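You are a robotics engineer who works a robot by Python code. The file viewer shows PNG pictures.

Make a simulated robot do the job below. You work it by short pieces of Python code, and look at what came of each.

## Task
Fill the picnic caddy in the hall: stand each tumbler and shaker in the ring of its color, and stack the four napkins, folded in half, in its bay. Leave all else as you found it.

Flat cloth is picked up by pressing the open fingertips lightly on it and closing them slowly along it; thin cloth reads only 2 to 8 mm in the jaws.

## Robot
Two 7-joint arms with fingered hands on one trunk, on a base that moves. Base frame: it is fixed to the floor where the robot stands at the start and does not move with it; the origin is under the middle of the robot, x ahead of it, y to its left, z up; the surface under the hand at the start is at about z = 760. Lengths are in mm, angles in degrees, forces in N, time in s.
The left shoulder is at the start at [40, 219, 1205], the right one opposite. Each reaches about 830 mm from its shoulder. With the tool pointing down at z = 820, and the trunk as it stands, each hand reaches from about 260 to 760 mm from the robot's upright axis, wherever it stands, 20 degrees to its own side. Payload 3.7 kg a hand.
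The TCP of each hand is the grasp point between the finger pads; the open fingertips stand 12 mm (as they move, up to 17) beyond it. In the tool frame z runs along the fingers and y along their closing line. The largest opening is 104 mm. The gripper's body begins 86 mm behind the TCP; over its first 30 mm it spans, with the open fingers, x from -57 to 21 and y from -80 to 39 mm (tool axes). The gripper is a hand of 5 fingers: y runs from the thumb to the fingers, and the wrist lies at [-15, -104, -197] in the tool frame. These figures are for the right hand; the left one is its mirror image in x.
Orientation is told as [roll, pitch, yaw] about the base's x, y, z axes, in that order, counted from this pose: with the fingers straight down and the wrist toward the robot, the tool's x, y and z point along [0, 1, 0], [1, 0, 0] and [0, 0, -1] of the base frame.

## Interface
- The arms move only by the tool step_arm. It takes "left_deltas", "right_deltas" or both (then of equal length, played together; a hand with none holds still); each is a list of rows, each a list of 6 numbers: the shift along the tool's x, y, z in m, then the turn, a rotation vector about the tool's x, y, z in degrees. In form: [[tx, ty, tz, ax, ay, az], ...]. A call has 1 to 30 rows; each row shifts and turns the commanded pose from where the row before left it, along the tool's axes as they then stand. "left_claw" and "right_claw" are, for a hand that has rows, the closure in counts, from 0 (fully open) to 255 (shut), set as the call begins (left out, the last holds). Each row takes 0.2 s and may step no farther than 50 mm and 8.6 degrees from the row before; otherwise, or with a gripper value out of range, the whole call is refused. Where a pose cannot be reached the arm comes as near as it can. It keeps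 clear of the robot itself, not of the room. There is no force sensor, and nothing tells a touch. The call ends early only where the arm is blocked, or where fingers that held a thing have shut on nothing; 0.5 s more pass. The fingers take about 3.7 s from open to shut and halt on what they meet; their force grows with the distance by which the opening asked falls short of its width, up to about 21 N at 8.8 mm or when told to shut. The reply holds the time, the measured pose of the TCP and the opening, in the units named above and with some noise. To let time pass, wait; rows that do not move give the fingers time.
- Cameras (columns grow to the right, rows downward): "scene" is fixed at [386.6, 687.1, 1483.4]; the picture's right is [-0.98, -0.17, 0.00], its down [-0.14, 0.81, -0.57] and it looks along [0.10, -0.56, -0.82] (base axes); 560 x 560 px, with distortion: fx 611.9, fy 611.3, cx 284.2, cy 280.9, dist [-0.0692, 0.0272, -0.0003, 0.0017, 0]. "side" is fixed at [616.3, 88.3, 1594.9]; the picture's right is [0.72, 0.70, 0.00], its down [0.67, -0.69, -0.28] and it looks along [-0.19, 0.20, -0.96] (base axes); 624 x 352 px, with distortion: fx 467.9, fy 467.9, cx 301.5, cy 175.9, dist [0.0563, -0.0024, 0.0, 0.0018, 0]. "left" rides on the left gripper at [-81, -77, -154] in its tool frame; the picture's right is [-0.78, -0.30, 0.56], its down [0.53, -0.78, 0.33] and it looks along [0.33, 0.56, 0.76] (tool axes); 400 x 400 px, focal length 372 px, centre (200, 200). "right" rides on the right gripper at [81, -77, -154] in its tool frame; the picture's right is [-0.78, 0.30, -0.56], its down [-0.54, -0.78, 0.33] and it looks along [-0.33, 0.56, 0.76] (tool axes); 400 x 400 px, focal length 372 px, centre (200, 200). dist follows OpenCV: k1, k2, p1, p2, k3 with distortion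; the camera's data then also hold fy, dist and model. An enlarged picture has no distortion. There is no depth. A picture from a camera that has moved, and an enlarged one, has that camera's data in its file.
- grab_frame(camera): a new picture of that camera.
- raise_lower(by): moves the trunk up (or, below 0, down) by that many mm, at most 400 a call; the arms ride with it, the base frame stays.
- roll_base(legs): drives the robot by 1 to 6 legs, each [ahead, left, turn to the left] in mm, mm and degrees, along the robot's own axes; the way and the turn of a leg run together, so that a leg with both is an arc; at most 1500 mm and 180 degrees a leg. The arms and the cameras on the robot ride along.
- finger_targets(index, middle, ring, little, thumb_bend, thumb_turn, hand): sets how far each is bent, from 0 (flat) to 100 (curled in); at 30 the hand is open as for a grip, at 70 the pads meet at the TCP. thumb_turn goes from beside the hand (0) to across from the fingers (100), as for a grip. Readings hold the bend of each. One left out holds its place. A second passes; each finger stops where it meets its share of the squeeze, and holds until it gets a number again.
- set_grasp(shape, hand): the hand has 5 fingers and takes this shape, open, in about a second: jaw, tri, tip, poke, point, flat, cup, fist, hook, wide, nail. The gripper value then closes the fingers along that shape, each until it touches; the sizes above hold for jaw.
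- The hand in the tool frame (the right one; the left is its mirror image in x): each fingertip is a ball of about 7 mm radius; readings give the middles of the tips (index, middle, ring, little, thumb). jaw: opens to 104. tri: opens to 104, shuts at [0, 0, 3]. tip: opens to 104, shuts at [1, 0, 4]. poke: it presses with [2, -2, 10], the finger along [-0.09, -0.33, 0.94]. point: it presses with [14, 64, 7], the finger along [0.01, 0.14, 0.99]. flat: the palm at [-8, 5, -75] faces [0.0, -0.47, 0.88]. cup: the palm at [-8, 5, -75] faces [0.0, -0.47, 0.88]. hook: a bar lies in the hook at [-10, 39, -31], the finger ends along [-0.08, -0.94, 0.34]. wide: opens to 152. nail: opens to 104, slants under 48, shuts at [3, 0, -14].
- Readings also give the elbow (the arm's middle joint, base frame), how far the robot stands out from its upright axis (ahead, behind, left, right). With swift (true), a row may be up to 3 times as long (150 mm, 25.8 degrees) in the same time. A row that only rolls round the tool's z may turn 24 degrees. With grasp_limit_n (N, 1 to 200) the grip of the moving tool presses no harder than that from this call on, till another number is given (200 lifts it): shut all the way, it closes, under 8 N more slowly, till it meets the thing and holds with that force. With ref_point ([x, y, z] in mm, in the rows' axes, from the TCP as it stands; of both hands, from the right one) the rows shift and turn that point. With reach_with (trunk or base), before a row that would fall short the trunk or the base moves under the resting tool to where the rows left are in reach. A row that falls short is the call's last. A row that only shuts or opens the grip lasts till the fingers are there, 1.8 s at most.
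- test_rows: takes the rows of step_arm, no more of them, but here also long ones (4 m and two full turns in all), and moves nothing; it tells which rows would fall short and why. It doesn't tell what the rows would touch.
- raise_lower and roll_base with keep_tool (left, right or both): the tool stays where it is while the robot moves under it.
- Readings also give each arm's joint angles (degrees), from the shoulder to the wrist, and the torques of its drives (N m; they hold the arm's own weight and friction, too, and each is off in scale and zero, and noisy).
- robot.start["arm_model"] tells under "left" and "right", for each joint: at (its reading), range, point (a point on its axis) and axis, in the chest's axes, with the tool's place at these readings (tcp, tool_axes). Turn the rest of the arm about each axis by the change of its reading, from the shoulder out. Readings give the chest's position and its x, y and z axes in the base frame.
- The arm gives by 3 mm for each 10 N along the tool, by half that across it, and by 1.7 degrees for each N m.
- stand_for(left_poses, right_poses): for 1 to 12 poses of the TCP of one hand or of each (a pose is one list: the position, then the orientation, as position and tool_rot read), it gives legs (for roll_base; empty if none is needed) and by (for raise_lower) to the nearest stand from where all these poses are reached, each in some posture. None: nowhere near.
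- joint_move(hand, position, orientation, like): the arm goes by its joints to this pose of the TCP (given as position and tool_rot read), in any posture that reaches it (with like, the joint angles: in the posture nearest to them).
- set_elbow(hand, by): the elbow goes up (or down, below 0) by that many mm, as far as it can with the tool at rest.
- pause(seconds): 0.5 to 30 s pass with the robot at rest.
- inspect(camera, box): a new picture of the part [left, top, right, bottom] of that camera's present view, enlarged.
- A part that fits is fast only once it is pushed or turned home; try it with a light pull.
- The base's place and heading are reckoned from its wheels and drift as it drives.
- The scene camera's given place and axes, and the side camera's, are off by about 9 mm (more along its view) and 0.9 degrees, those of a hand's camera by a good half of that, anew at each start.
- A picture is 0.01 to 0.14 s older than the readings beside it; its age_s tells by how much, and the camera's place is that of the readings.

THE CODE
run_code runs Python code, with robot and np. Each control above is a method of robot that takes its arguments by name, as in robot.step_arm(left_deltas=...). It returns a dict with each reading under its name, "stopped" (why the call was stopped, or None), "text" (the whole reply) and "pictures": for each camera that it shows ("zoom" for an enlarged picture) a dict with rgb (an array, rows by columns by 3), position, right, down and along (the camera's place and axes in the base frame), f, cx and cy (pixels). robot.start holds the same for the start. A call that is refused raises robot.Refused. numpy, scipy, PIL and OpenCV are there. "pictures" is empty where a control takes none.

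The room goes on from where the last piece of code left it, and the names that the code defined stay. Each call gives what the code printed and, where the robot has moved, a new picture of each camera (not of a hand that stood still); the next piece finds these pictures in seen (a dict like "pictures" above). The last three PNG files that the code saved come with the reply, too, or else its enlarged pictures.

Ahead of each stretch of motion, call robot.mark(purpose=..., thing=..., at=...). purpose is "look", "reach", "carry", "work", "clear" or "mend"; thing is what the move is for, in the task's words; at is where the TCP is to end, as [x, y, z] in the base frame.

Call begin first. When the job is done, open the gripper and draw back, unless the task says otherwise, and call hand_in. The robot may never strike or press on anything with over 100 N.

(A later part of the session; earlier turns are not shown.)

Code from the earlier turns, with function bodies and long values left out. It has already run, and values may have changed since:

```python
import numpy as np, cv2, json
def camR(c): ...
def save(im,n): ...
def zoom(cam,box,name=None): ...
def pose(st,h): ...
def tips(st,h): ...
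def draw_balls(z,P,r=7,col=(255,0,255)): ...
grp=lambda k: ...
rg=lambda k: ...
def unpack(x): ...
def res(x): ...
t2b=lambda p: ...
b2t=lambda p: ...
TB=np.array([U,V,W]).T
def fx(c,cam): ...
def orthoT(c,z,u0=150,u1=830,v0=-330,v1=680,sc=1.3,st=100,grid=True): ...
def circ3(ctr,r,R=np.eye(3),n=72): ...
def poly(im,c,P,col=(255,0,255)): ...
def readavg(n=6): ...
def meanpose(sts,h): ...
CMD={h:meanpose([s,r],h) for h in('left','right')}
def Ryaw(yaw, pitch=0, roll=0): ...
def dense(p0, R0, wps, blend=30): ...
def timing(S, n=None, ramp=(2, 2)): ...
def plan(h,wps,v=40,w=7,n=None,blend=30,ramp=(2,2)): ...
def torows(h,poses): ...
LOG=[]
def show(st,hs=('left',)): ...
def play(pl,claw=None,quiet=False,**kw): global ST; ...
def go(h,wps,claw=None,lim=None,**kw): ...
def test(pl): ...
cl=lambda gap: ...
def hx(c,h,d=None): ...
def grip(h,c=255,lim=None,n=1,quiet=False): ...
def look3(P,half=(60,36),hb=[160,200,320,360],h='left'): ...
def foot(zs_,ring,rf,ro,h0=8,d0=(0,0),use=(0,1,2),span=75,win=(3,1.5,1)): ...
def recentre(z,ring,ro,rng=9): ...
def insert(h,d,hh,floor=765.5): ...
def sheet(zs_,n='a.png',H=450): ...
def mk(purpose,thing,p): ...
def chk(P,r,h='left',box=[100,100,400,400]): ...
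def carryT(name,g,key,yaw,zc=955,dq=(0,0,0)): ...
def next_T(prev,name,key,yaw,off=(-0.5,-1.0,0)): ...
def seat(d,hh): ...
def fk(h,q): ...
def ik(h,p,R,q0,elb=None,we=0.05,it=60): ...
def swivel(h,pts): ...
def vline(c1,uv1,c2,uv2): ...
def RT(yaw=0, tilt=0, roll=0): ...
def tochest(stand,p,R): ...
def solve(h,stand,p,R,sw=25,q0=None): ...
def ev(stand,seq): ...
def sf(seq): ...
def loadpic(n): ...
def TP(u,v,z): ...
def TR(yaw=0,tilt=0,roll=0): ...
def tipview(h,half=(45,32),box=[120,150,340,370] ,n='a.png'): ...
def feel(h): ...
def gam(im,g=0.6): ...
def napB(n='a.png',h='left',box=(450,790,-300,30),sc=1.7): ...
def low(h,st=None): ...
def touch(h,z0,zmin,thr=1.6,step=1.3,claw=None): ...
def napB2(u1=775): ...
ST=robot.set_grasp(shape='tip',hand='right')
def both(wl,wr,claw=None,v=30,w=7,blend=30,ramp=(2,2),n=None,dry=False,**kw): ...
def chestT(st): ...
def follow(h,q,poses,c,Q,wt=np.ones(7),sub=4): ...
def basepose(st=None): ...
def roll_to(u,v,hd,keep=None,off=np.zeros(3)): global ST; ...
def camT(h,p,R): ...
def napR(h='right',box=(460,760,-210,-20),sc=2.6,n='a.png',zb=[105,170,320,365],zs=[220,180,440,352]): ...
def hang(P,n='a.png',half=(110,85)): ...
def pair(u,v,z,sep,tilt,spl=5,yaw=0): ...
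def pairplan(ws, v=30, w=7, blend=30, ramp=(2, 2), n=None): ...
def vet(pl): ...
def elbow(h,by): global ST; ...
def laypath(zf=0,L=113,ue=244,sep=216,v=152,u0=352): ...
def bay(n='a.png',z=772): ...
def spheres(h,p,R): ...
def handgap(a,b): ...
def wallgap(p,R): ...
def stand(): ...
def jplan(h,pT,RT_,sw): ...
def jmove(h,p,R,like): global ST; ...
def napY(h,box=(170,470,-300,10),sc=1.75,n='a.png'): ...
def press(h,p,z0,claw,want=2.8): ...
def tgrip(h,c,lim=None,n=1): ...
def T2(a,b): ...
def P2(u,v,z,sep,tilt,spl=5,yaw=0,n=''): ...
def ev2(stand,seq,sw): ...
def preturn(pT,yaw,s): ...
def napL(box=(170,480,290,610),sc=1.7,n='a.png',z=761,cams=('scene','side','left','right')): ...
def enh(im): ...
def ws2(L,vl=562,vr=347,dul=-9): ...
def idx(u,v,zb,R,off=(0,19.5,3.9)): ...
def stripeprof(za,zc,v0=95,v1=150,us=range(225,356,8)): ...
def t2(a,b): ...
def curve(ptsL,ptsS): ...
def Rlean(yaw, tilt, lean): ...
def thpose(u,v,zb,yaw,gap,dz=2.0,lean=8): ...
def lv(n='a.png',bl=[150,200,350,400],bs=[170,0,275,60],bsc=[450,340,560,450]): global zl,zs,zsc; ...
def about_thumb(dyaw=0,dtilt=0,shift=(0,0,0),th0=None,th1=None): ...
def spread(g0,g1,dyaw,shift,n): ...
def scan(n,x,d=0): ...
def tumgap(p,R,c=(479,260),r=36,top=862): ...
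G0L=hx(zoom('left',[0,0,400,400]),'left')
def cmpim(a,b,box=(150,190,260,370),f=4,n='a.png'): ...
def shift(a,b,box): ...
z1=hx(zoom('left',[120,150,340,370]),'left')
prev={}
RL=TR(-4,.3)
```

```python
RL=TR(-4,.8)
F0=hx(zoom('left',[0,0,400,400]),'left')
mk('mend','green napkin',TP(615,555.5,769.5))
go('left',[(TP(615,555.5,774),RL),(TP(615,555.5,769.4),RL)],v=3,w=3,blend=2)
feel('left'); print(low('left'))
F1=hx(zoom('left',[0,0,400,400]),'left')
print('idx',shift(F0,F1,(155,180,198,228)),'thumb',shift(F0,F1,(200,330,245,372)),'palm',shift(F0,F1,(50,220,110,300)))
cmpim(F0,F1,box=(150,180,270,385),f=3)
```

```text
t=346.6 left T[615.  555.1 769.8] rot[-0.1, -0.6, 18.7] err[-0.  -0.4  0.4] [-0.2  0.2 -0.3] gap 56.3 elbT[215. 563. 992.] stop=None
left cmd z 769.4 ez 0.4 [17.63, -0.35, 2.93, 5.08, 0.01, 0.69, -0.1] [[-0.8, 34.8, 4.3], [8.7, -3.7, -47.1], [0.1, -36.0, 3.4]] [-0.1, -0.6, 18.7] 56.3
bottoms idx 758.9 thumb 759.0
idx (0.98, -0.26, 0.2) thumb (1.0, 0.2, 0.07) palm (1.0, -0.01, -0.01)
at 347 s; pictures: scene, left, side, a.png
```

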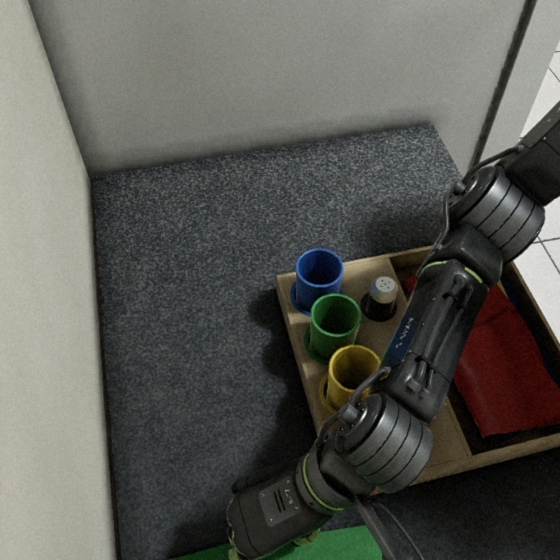

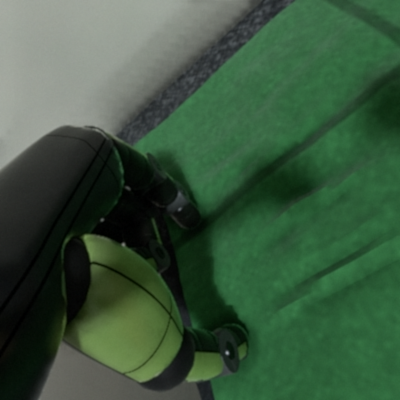

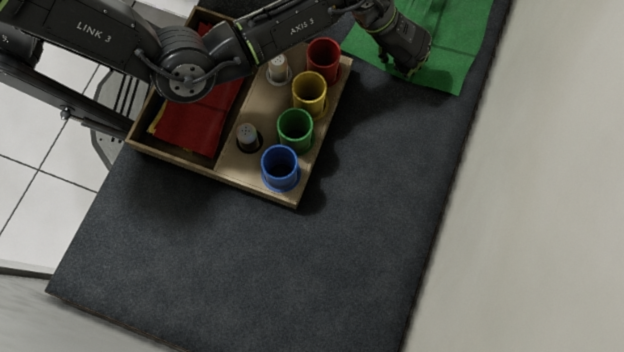

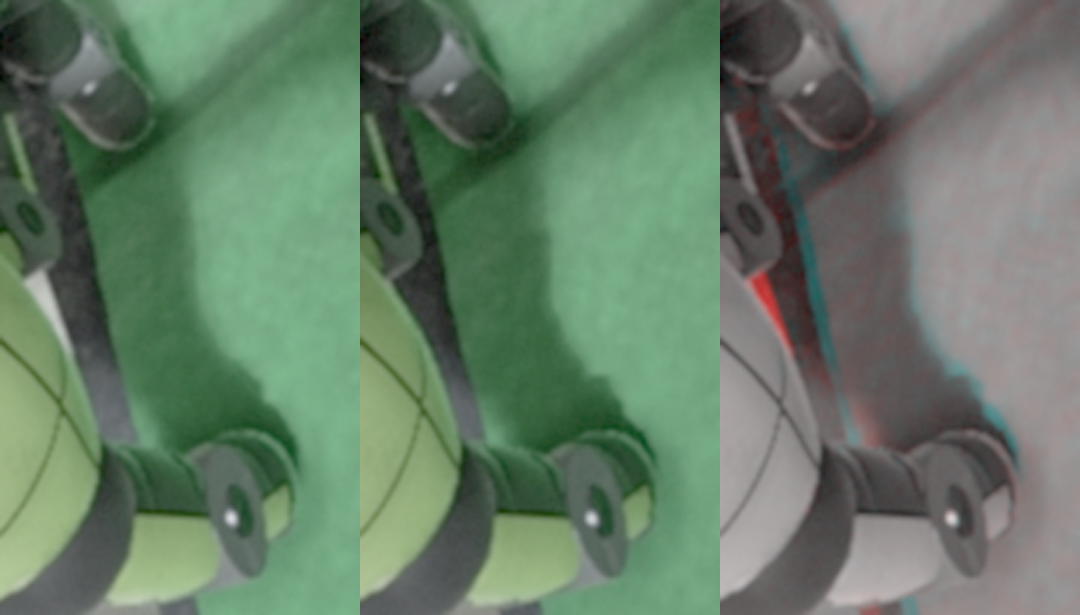

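```python
mk('work','green napkin',CMD['left'][0])
RL=TR(-4,1.2)
def flow(a,b,pts,z=760,half=14):
    out=[]
    for (u,v) in pts:
        A_=orthoT(a,z,u-half,u+half,v-half,v+half,3,50,grid=False); B_=orthoT(b,z,u-half-25,u+half+25,v-half-8,v+half+8,3,50,grid=False)
        g=lambda x:(lambda y:cv2.GaussianBlur(y,(0,0),1)-cv2.GaussianBlur(y,(0,0),6))(x[...,1].astype(np.float32))
        r=cv2.matchTemplate(g(B_),g(A_),cv2.TM_CCOEFF_NORMED); _,m,_,l=cv2.minMaxLoc(r)
        out.append(((u,v),round(25-l[1]/3,1),round(8-l[0]/3,1),round(m,2)))
    return out
try: play({'left':[(TP(615,555.5,769.2),RL)]*4},{'left':cl(36)},grasp_limit_n=7)
except RuntimeError: CMD['left']=pose(ST,'left')
feel('left'); print(low('left'),b2t(tips(ST,'left')[[0,4]]).round(1))
F2=hx(zoom('left',[0,0,400,400]),'left')
print(flow(F1,F2,[(560,525),(580,530),(615,530),(648,530),(690,535),(735,545)]))
save(np.hstack([gam(orthoT(q,760,520,770,440,600,2.6,25),.6) for q in (F1,F2)]),'a.png')
```

```text
t=347.9 left T[614.5 555.2 770. ] rot[0.2, -0.9, 18.7] err[-0.5 -0.3  0.8] [ 0.1  0.3 -0.3] gap 35.3 elbT[214. 563. 990.] stop=None
left cmd z 769.2 ez 0.8 [16.93, -0.25, 2.88, 4.89, 0.04, 1.06, -0.14] [[-1.6, 20.8, 3.3], [8.7, -4.2, -48.4], [-0.1, -28.2, 2.7]] [0.2, -0.9, 18.7] 35.3
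bottoms idx 760.0 thumb 759.9 [[635.2 552.1 767. ]
 [586.4 557.3 766.9]]
[((560, 525), 2.7, 0.3, 0.9), ((580, 530), 2.3, 0.0, 0.91), ((615, 530), 0.3, -0.3, 0.74), ((648, 530), 0.3, 0.3, 0.75), ((690, 535), 0.3, 0.0, 0.62), ((735, 545), 0.3, 0.0, 0.97)]
at 348 s; pictures: scene, left, side, a.png
```

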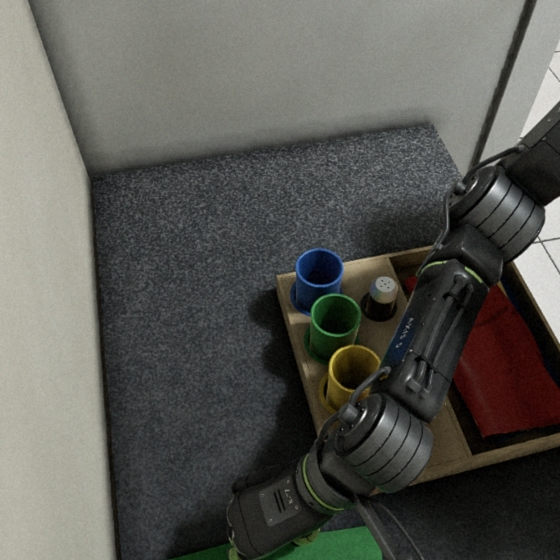

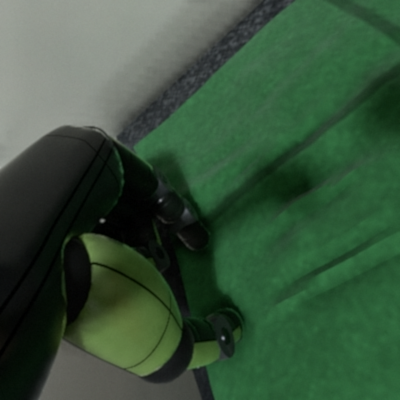

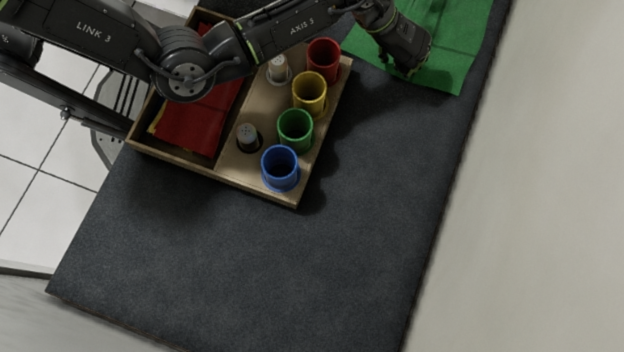

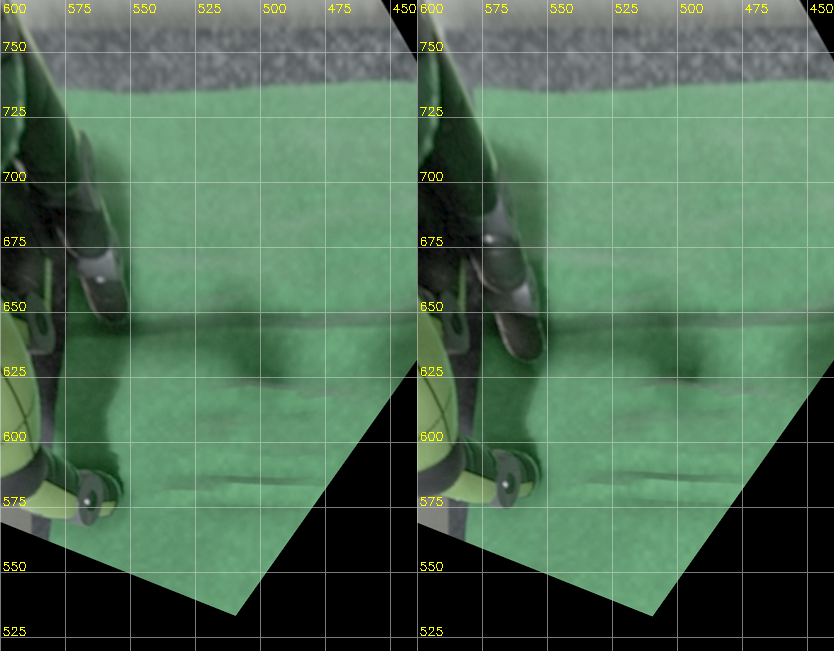

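```python
p,R=about_thumb(0,-1.7,(0,0,-.1))
mk('work','green napkin',p)
play({'left':[(p,R)]*2})
feel('left'); print(low('left'))
F3=hx(zoom('left',[0,0,400,400]),'left')
print('idx',shift(F2,F3,(165,200,205,248)),'thumb',shift(F2,F3,(200,315,240,357)))
try: play({'left':[(p,R)]*3},{'left':cl(22)},grasp_limit_n=7)
except RuntimeError: CMD['left']=pose(ST,'left')
feel('left'); print(low('left'),b2t(tips(ST,'left')[[0,4]]).round(1))
F4=hx(zoom('left',[0,0,400,400]),'left')
print(flow(F2,F4,[(560,525),(580,530),(615,530),(648,530),(690,535),(735,545)]))
save(np.hstack([gam(orthoT(q,760,520,770,440,600,2.6,25),.6) for q in (F2,F4)]),'a.png')
```

```text
t=348.9 left T[616.5 555.3 769.9] rot[0.1, 0.6, 18.7] err[ 1.4 -0.2  1.6] [ 0.1  0.1 -0.3] gap 35.3 elbT[220. 560. 996.] stop=None
left cmd z 768.3 ez 1.6 [15.07, 0.05, 2.69, 4.56, 0.02, 0.44, -0.03] [[0.3, 23.5, 3.6], [9.3, -3.6, -46.7], [-0.4, -23.2, 2.5]] [0.1, 0.6, 18.7] 35.3
bottoms idx 759.1 thumb 760.6
idx (0.98, -2.15, -5.24) thumb (0.95, -3.09, -9.51)
t=350.4 left T[615.2 554.3 768.2] rot[0.0, 0.6, 18.7] err[ 0.1 -1.2 -0.1] [-0.   0.1 -0.3] gap 18.2 elbT[219. 561. 995.] stop=None
left cmd z 768.3 ez -0.1 [16.76, 0.32, 2.9, 5.22, -0.1, 0.49, -0.13] [[-1.3, 11.0, 2.4], [7.8, -3.6, -56.1], [0.8, -11.5, 2.2]] [0.0, 0.6, 18.7] 18.2
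bottoms idx 758.7 thumb 759.1 [[626.  552.2 765.7]
 [603.8 556.  766.1]]
[((560, 525), -1.0, 0.0, 0.6), ((580, 530), -1.7, 0.3, 0.95), ((615, 530), -1.0, 0.7, 0.65), ((648, 530), -2.7, 0.0, 0.69), ((690, 535), -1.3, 0.7, 0.57), ((735, 545), -1.0, 0.0, 0.88)]
at 350 s; pictures: scene, left, side, a.png
```

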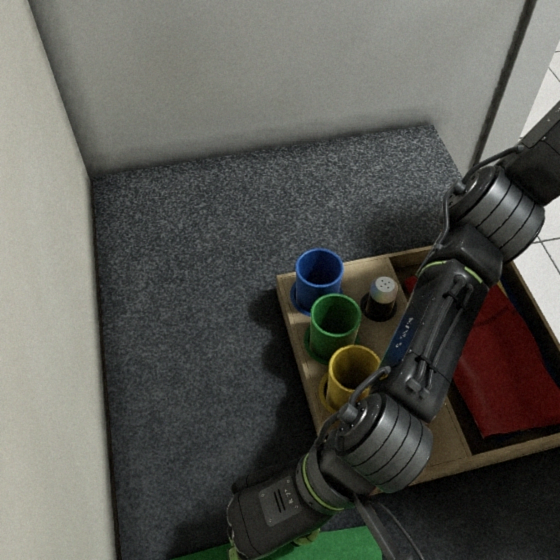

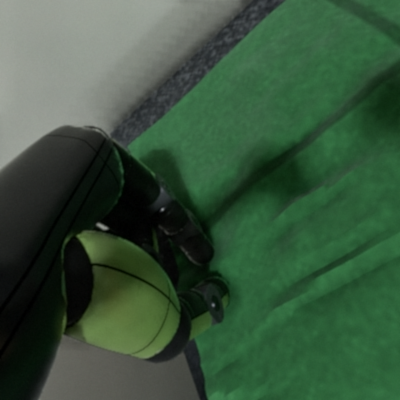

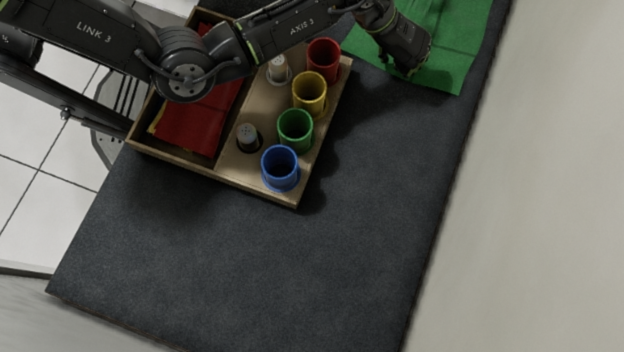

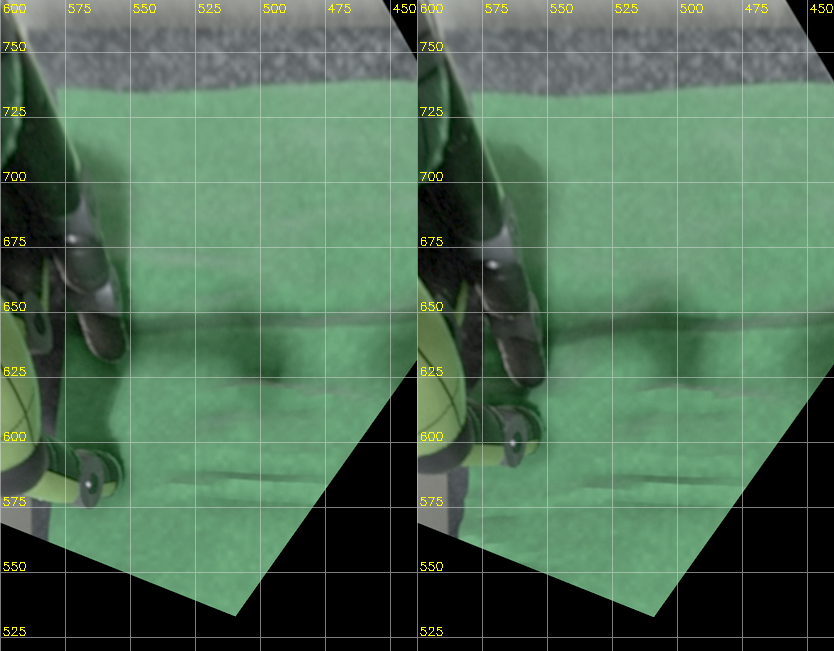

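```python
mk('mend','green napkin',TP(621,556,769))
RL=TR(-4,1.8)
try: play({'left':[(TP(615.5,555.5,772.5),TR(-4,.3)),(TP(618,555.7,774.5),TR(-4,1.2)),(TP(620,556,774.5),RL),(TP(620.5,556,774.5),RL),(TP(620.5,556,774),RL)]},{'left':cl(45)},grasp_limit_n=200)
except RuntimeError: CMD['left']=pose(ST,'left')
go('left',[(TP(620.5,556,768.6),RL)],v=3,w=3)
feel('left'); print(low('left'),b2t(tips(ST,'left')[[0,4]]).round(1))
F5=hx(zoom('left',[0,0,400,400]),'left')
print(flow(G0L,F5,[(560,525),(580,530),(615,530),(642,530),(690,535),(735,545)]))
save(np.hstack([gam(orthoT(q,760,520,770,440,600,2.6,25),.6) for q in (G0L,F5)]),'a.png')
```

```text
t=352.1 left T[621.3 554.9 773.9] rot[0.1, -1.8, 18.9] err[ 0.8 -1.1 -0.1] [ 0.1  0.  -0.1] gap 44.3 elbT[217. 562. 993.] stop=None
t=353.0 left T[620.9 555.3 770.4] rot[0.1, -1.9, 18.9] err[ 0.4 -0.7  1.8] [ 0.1 -0.1 -0.1] gap 44.6 elbT[217. 561. 993.] stop=None
left cmd z 768.6 ez 1.8 [16.28, -0.35, 2.79, 4.37, 0.08, 0.72, -0.18] [[-0.5, 30.3, 4.1], [8.6, -4.0, -46.8], [-0.1, -30.7, 3.2]] [0.1, -1.9, 18.9] 44.6
bottoms idx 760.3 thumb 759.2 [[651.3 552.7 767.3]
 [590.4 557.4 766.2]]
[((560, 525), 9.7, 2.7, 0.47), ((580, 530), 8.3, 2.0, 0.51), ((615, 530), 16.7, -7.0, 0.33), ((642, 530), 1.7, 0.3, 0.61), ((690, 535), -0.7, 0.0, 0.47), ((735, 545), -1.0, 0.0, 0.9)]
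at 353 s; pictures: scene, left, side, a.png
```

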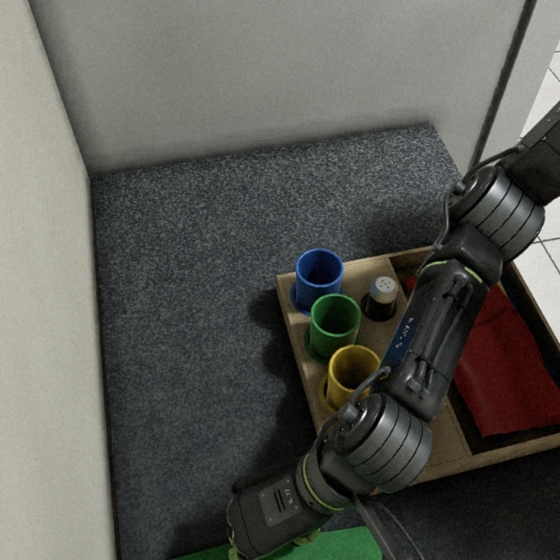

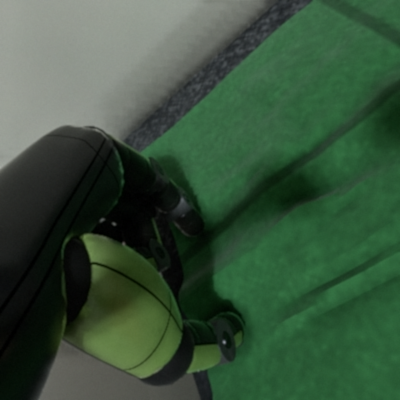

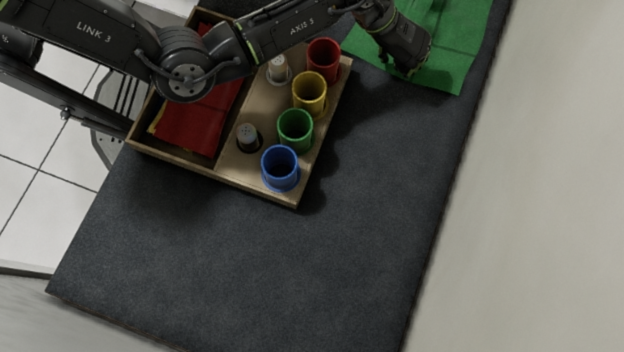

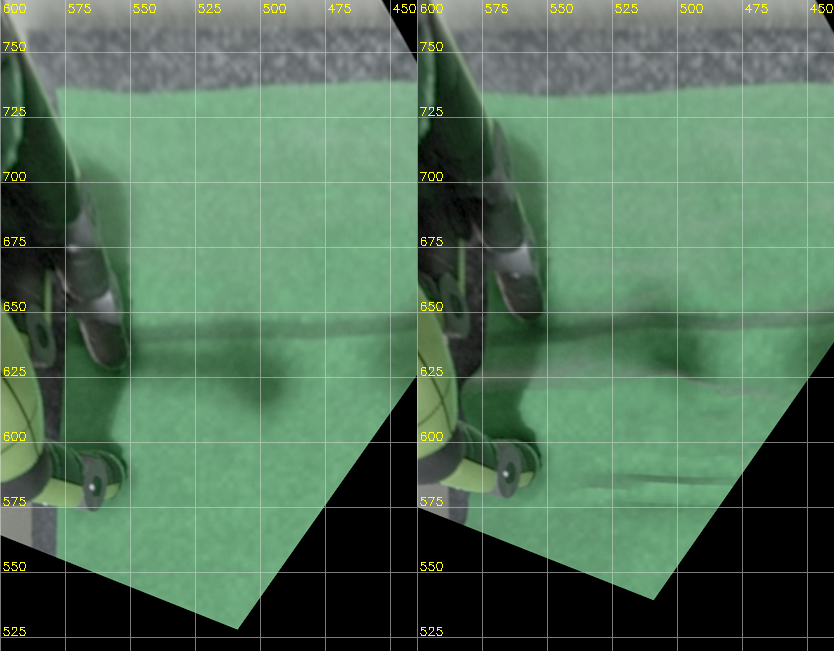

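```python
mk('work','green napkin',TP(625,556,768.2))
L=[(TP(620.5+4.5*min(1,(i+1)/6),556,768.6-.5*min(1,(i+1)/6)),TR(-4,1.8-.8*min(1,(i+1)/6))) for i in range(12)]
try: play({'left':L},{'left':255},grasp_limit_n=7)
except RuntimeError: CMD['left']=pose(ST,'left')
feel('left'); print(low('left'),b2t(tips(ST,'left')[[0,4]]).round(1))
o=napL(box=(450,790,290,620),sc=1.8,n='a.png',z=760,cams=('side','left','right'))
z1=hx(zoom('left',[120,150,340,370]),'left'); save(gam(cv2.resize(z1['rgb'],None,fx=1.6,fy=1.6),.6),'b.png')
```

```text
t=355.9 left T[625.1 555.  769.5] rot[-0.1, -1.1, 19.0] err[ 0.1 -1.   1.4] [-0.1 -0.1 -0. ] gap 6.7 elbT[ 225.  557. 1000.] stop=None
left cmd z 768.1 ez 1.4 [16.02, 0.02, 2.41, 4.56, 0.04, 0.94, -0.12] [[-4.6, -5.2, 1.2], [8.8, -3.6, -53.7], [0.3, -19.2, 3.2]] [-0.1, -1.1, 19.0] 6.7
bottoms idx 761.2 thumb 758.9 [[619.6 550.7 768.2]
 [606.1 556.6 765.9]]
at 356 s; pictures: scene, left, side, a.png, b.png
```

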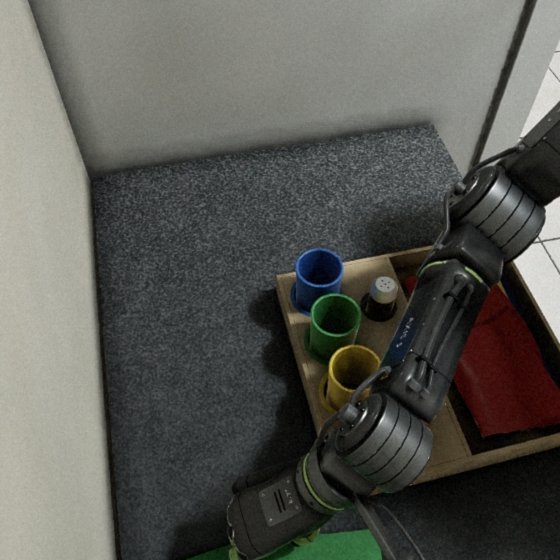

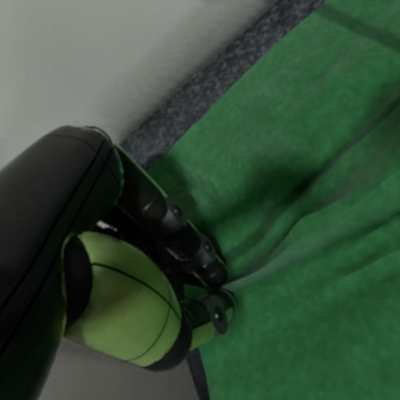

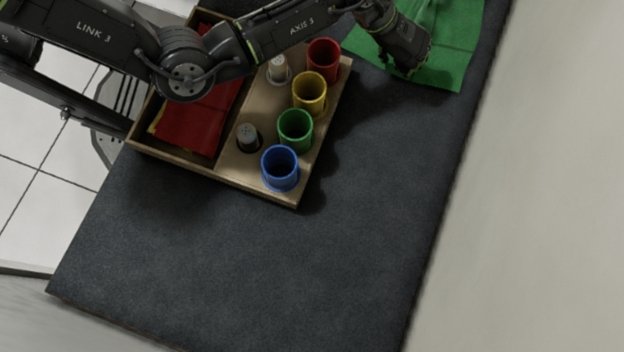

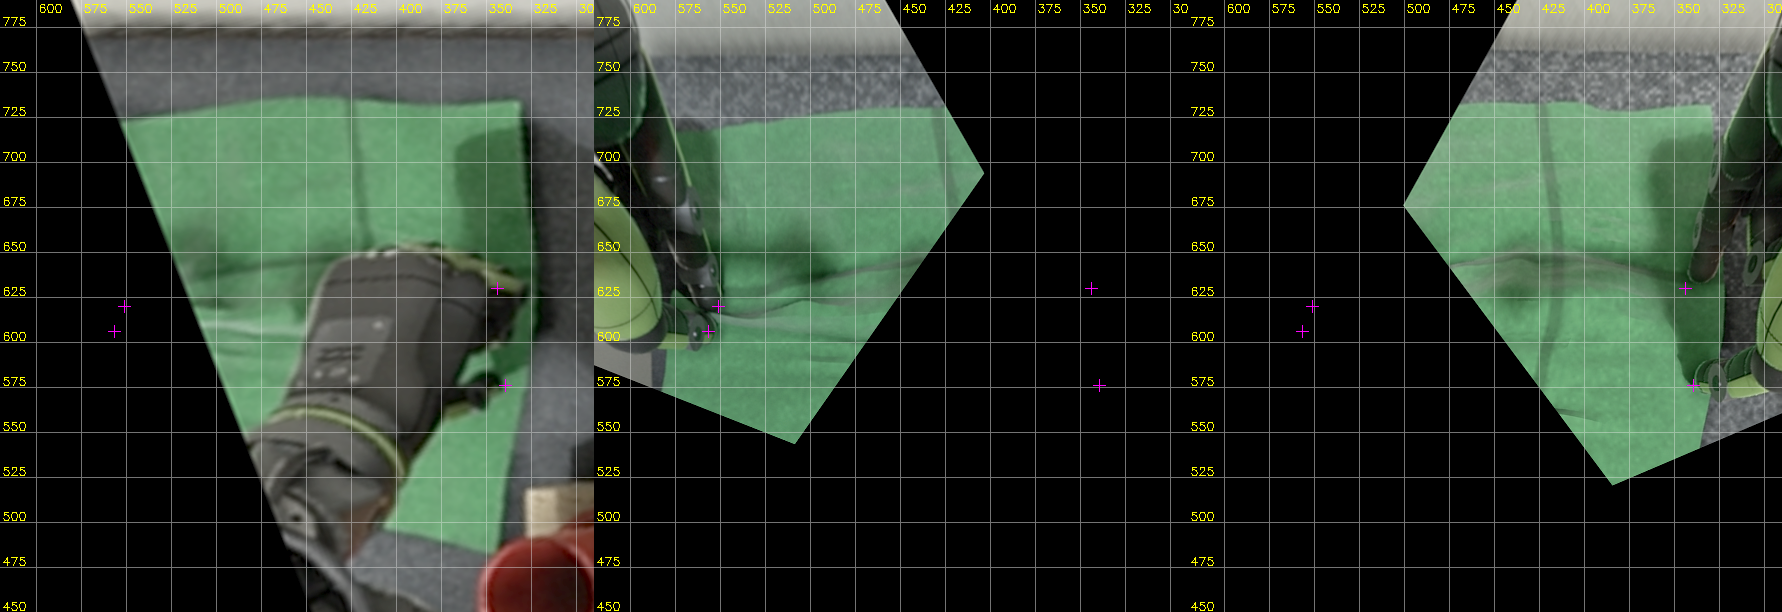

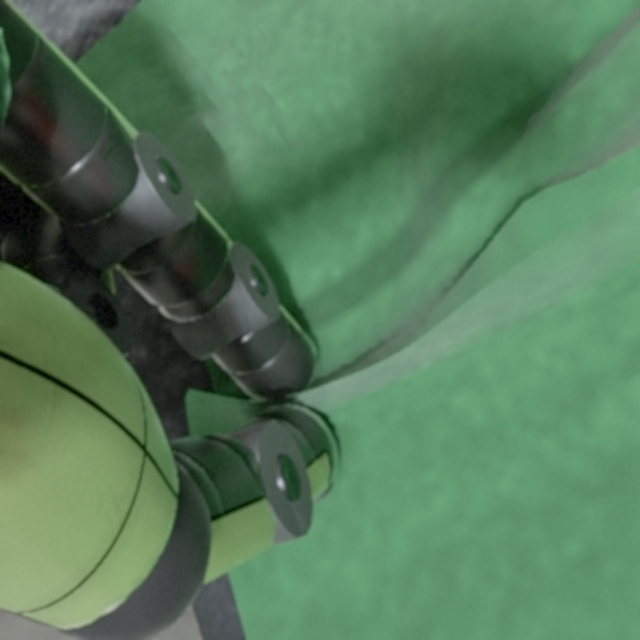

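```python
mk('work','green napkin',TP(612,557,795))
try: go('left',[(TP(622,556,776),TR(-4,1)),(TP(612,557,795),TR(-4,1))],v=6,w=3,blend=5)
except RuntimeError: CMD['left']=pose(ST,'left')
feel('left'); print(low('left'),b2t(tips(ST,'left')[[0,4]]).round(1))
o=napL(box=(450,790,290,620),sc=1.8,n='a.png',z=760,cams=('side','left','right'))
z1=hx(zoom('right',[60,150,280,370]),'right'); z2=fx(zoom('side',[330,0,490,100]),'side'); z3=fx(zoom('scene',[150,470,400,560]),'scene')
T=tips(ST,'right')[[0,4]]
sheet([{'rgb':gam(draw_balls(z,T),.6)} for z in (z1,z2)],'b.png',560)
```

```text
t=357.5 left T[611.9 557.  794.3] rot[-0.1, -1.2, 19.0] err[-0.1 -0.  -0.7] [-0.  -0.2 -0. ] gap 6.2 elbT[208. 570. 988.] stop=None
left cmd z 795.0 ez -0.7 [17.16, 0.54, 3.43, 5.39, 0.08, 0.71, -0.1] [[-3.8, -4.5, 1.8], [9.5, -3.1, -59.5], [-0.2, -17.9, 3.0]] [-0.1, -1.2, 19.0] 6.2
bottoms idx 785.4 thumb 783.9 [[607.2 553.5 792.4]
 [594.1 558.  790.9]]
at 358 s; pictures: scene, left, side, a.png, b.png
```

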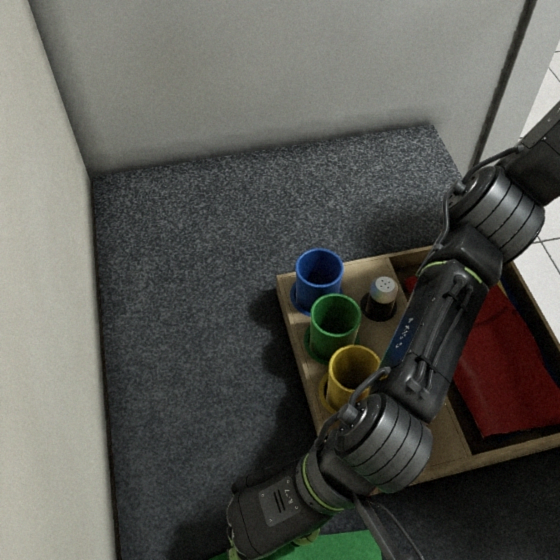

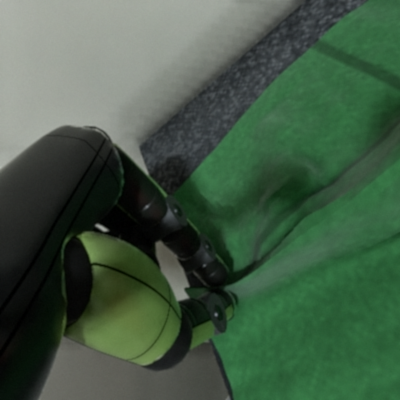

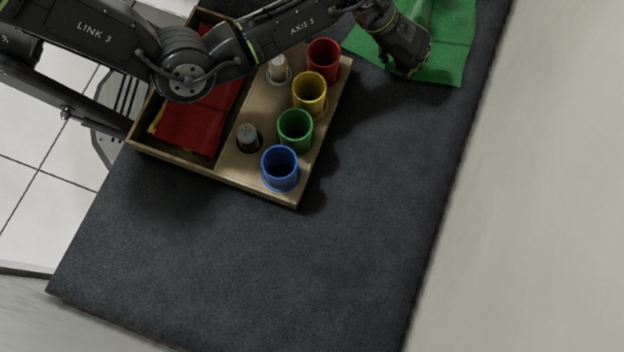

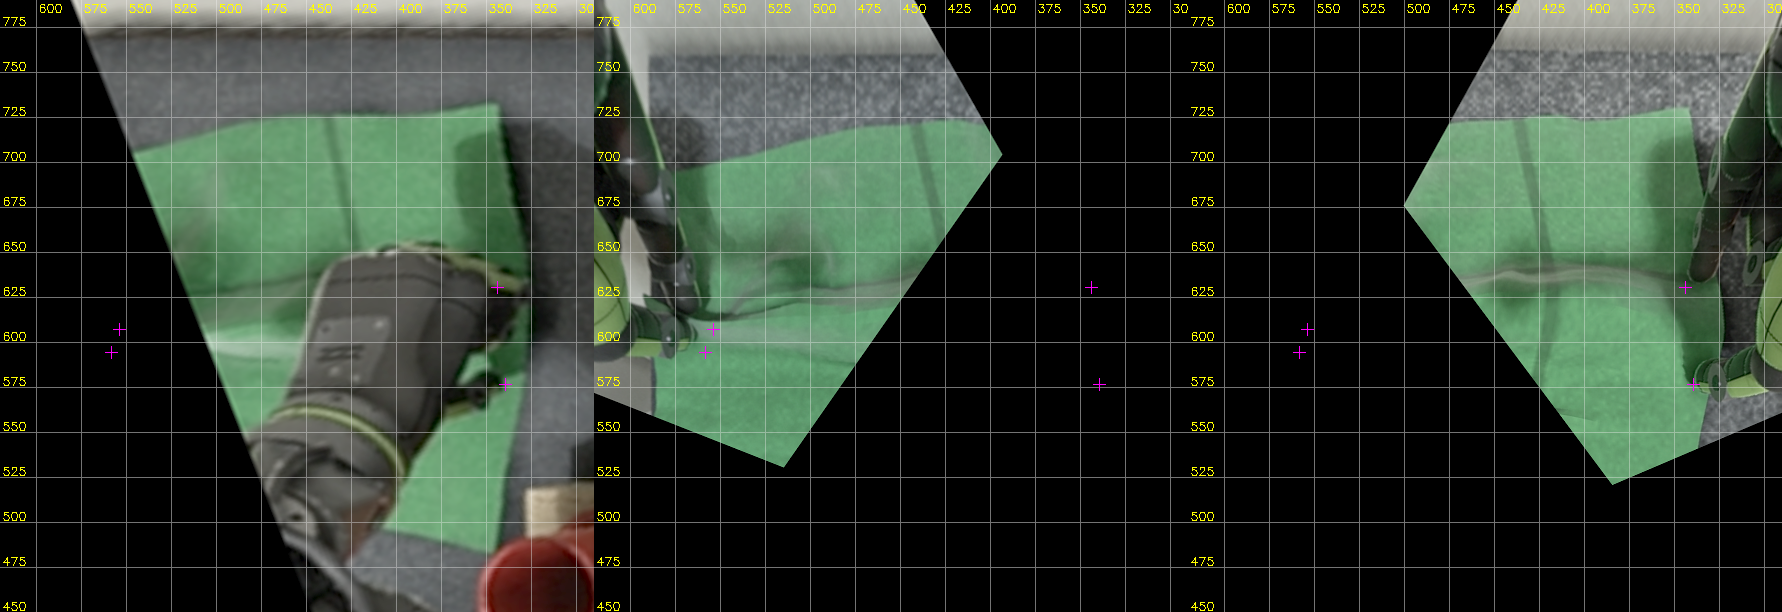

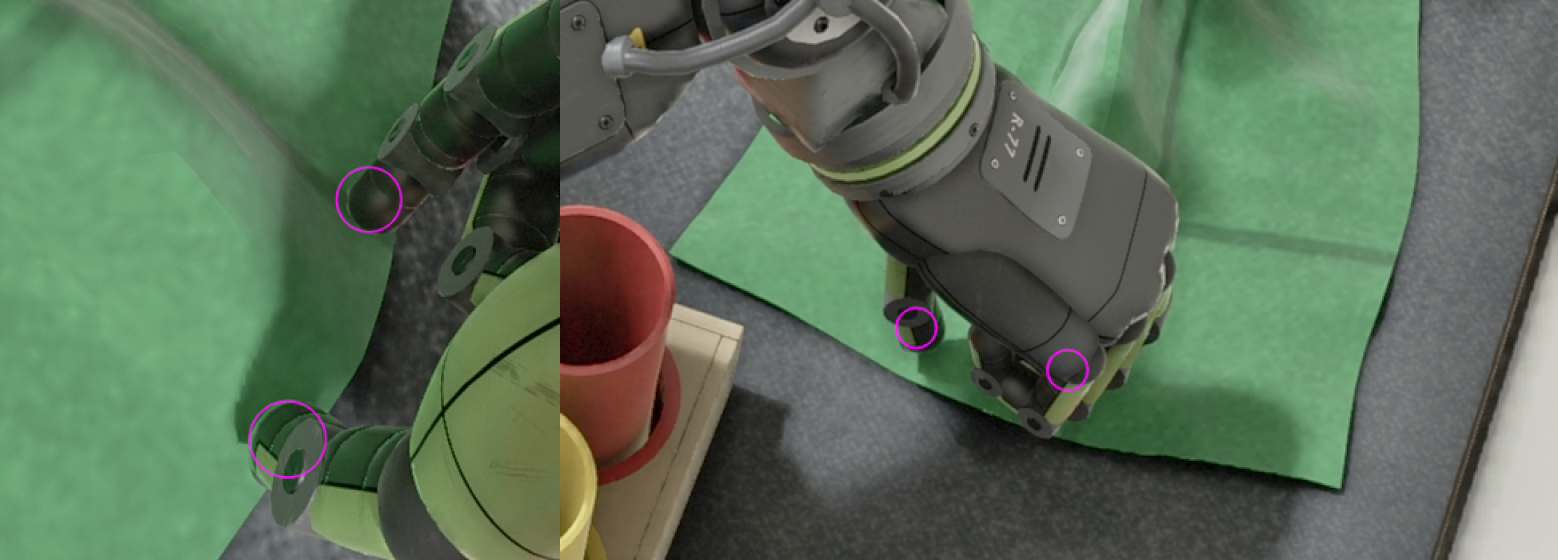

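```python
RR=TR(2,.5); pR=TP(603,343.5,767)
print('handgap',round(handgap(CMD['left'],(pR,RR))),round(handgap(CMD['left'],(TP(603,343.5,790),RR))))
H0=hx(zoom('right',[0,0,400,400]),'right')
mk('reach','green napkin',pR)
go('right',[(TP(603,343.5,774),RR),(pR,RR)],v=4,w=3,blend=3)
feel('right'); print(low('right'),b2t(tips(ST,'right')[[0,4]]).round(1))
H1=hx(zoom('right',[0,0,400,400]),'right')
print('idx',shift(H0,H1,(198,190,240,238)),'thumb',shift(H0,H1,(160,310,200,355)))
cmpim(H0,H1,box=(140,180,260,385),f=3)
```

```text
handgap 22 16
t=358.9 right T[603.  344.5 767.8] rot[0.1, -0.5, 25.0] err[0.  1.  0.8] [0.1 0.  0. ] gap 40.0 elbT[299. 106. 974.] stop=None
right cmd z 767.0 ez 0.8 [20.59, -3.68, 3.06, 4.48, -0.63, 0.49, 0.1] [[0.4, 27.2, 3.7], [-8.2, -4.1, -46.8], [0.5, -27.0, 2.7]] [0.1, -0.5, 25.0] 40.0
bottoms idx 757.3 thumb 757.9 [[630.2 345.8 764.3]
 [576.1 344.  764.9]]
idx (0.85, 0.28, -0.22) thumb (0.99, 0.02, 0.02)
at 359 s; pictures: scene, right, side, a.png
```

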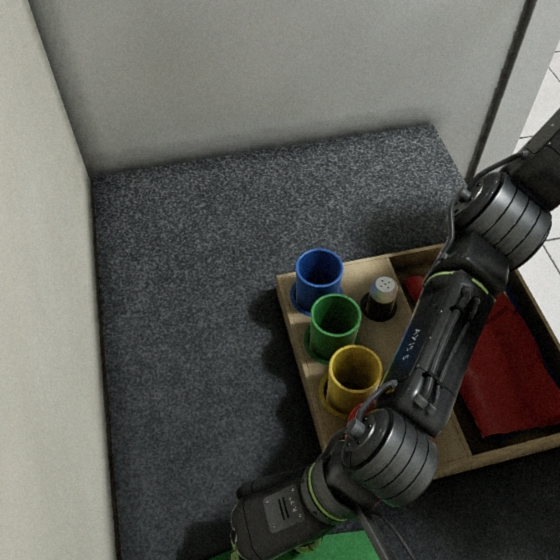

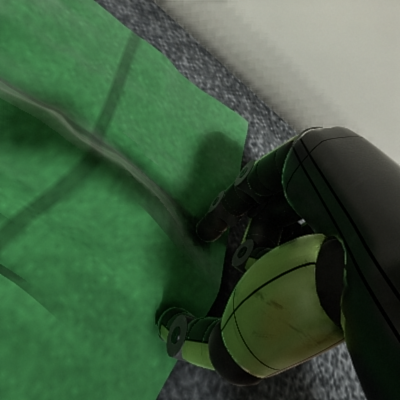

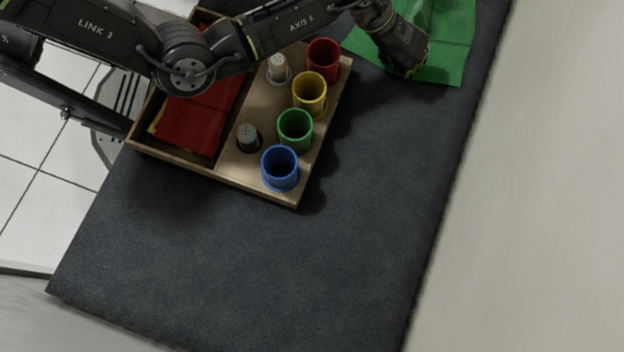

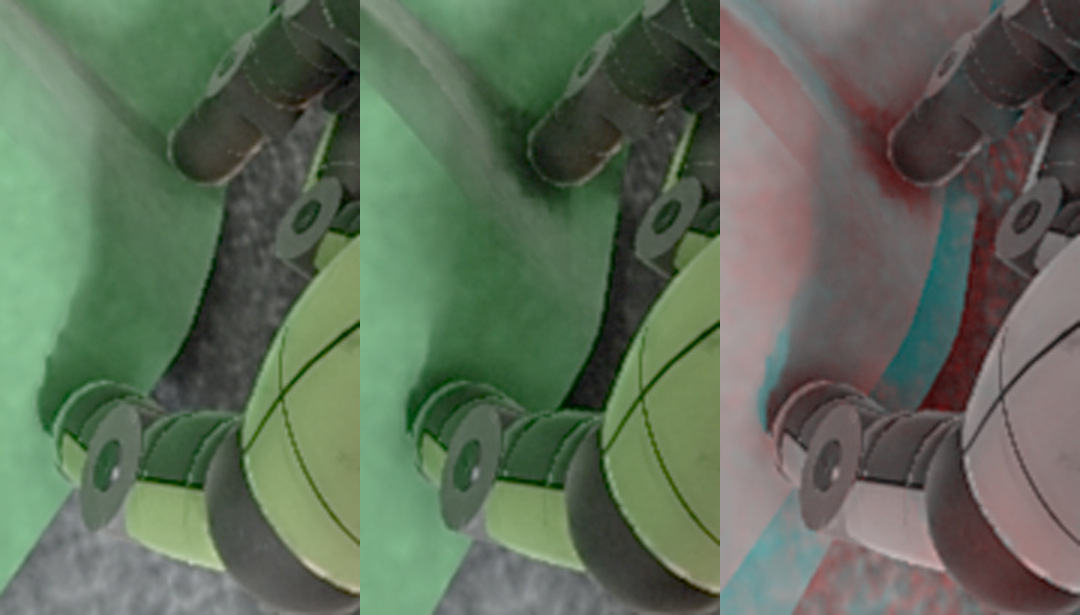

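```python
pR=TP(603,343.5,764.8)
go('right',[(pR,RR)],v=3,w=3)
feel('right'); print(low('right'),b2t(tips(ST,'right')[[0,4]]).round(1))
H2=hx(zoom('right',[0,0,400,400]),'right')
print('idx',shift(H1,H2,(198,190,240,238)),'thumb',shift(H1,H2,(160,310,200,355)))
save(gam(orthoT(H2,759,530,750,300,450,3,25),.6),'a.png')
```

```text
t=359.8 right T[603.3 345.  767.2] rot[0.2, -0.5, 25.0] err[0.3 1.5 2.4] [0.2 0.1 0. ] gap 40.4 elbT[299. 107. 975.] stop=None
right cmd z 764.8 ez 2.4 [17.83, -3.26, 2.89, 3.08, -0.26, 0.28, -0.01] [[0.4, 27.2, 3.7], [-8.2, -4.1, -46.8], [0.5, -27.0, 2.7]] [0.2, -0.5, 25.0] 40.4
bottoms idx 756.7 thumb 757.3 [[630.5 346.4 763.7]
 [576.3 344.6 764.3]]
idx (0.99, 0.03, -0.02) thumb (1.0, 0.35, 0.76)
at 360 s; pictures: scene, side, a.png
```

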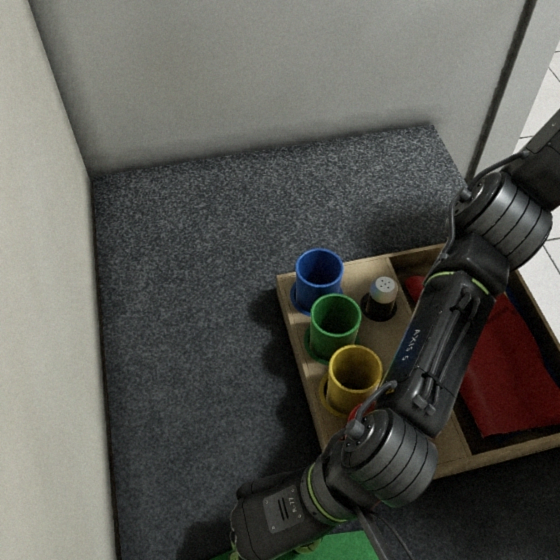

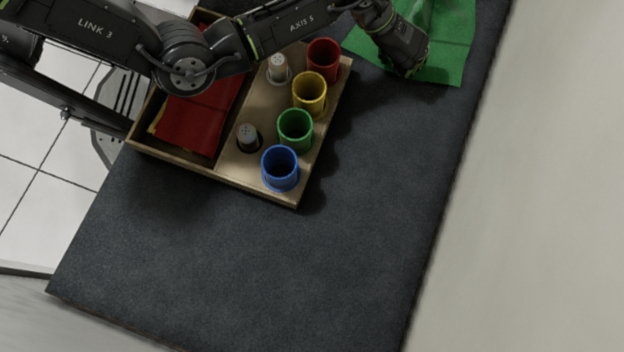

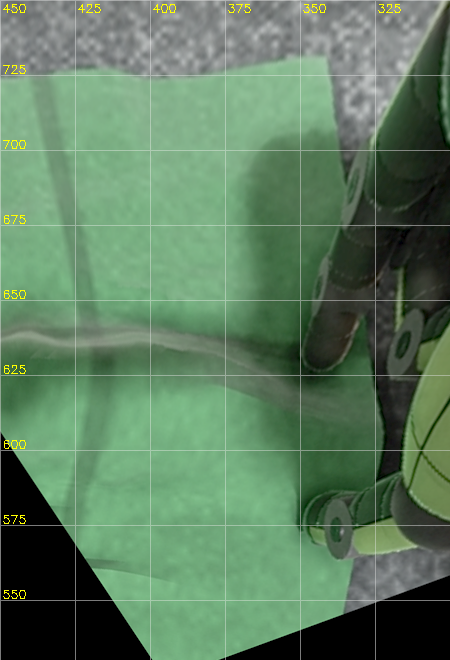

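```python
mk('work','green napkin',TP(608,343.5,765))
L=[(TP(603+5*min(1,(i+1)/6),343.5,764.8+.2*min(1,(i+1)/6)),TR(2,.5-.6*min(1,(i+1)/6))) for i in range(11)]
try: play({'right':L},{'right':255},grasp_limit_n=7)
except RuntimeError: CMD['right']=pose(ST,'right')
feel('right'); print(low('right'),b2t(tips(ST,'right')[[0,4]]).round(1))
o=napL(box=(450,790,290,620),sc=1.8,n='a.png',z=760,cams=('side','left','right'))
z1=hx(zoom('right',[60,150,280,370]),'right'); save(gam(cv2.resize(z1['rgb'],None,fx=1.6,fy=1.6),.6),'b.png')
```

```text
t=362.4 right T[607.4 345.1 766.9] rot[0.3, 0.2, 24.9] err[-0.6  1.6  1.9] [ 0.2  0.2 -0.1] gap 7.1 elbT[303. 109. 979.] stop=None
right cmd z 765.0 ez 1.9 [18.99, -2.44, 3.05, 3.15, -0.82, 0.48, 0.04] [[2.7, -4.1, 1.1], [-7.9, -2.8, -54.1], [-0.1, -20.3, 1.1]] [0.3, 0.2, 24.9] 7.1
bottoms idx 758.8 thumb 758.9 [[603.2 347.7 765.8]
 [587.1 344.3 765.9]]
at 362 s; pictures: scene, right, side, a.png, b.png
```

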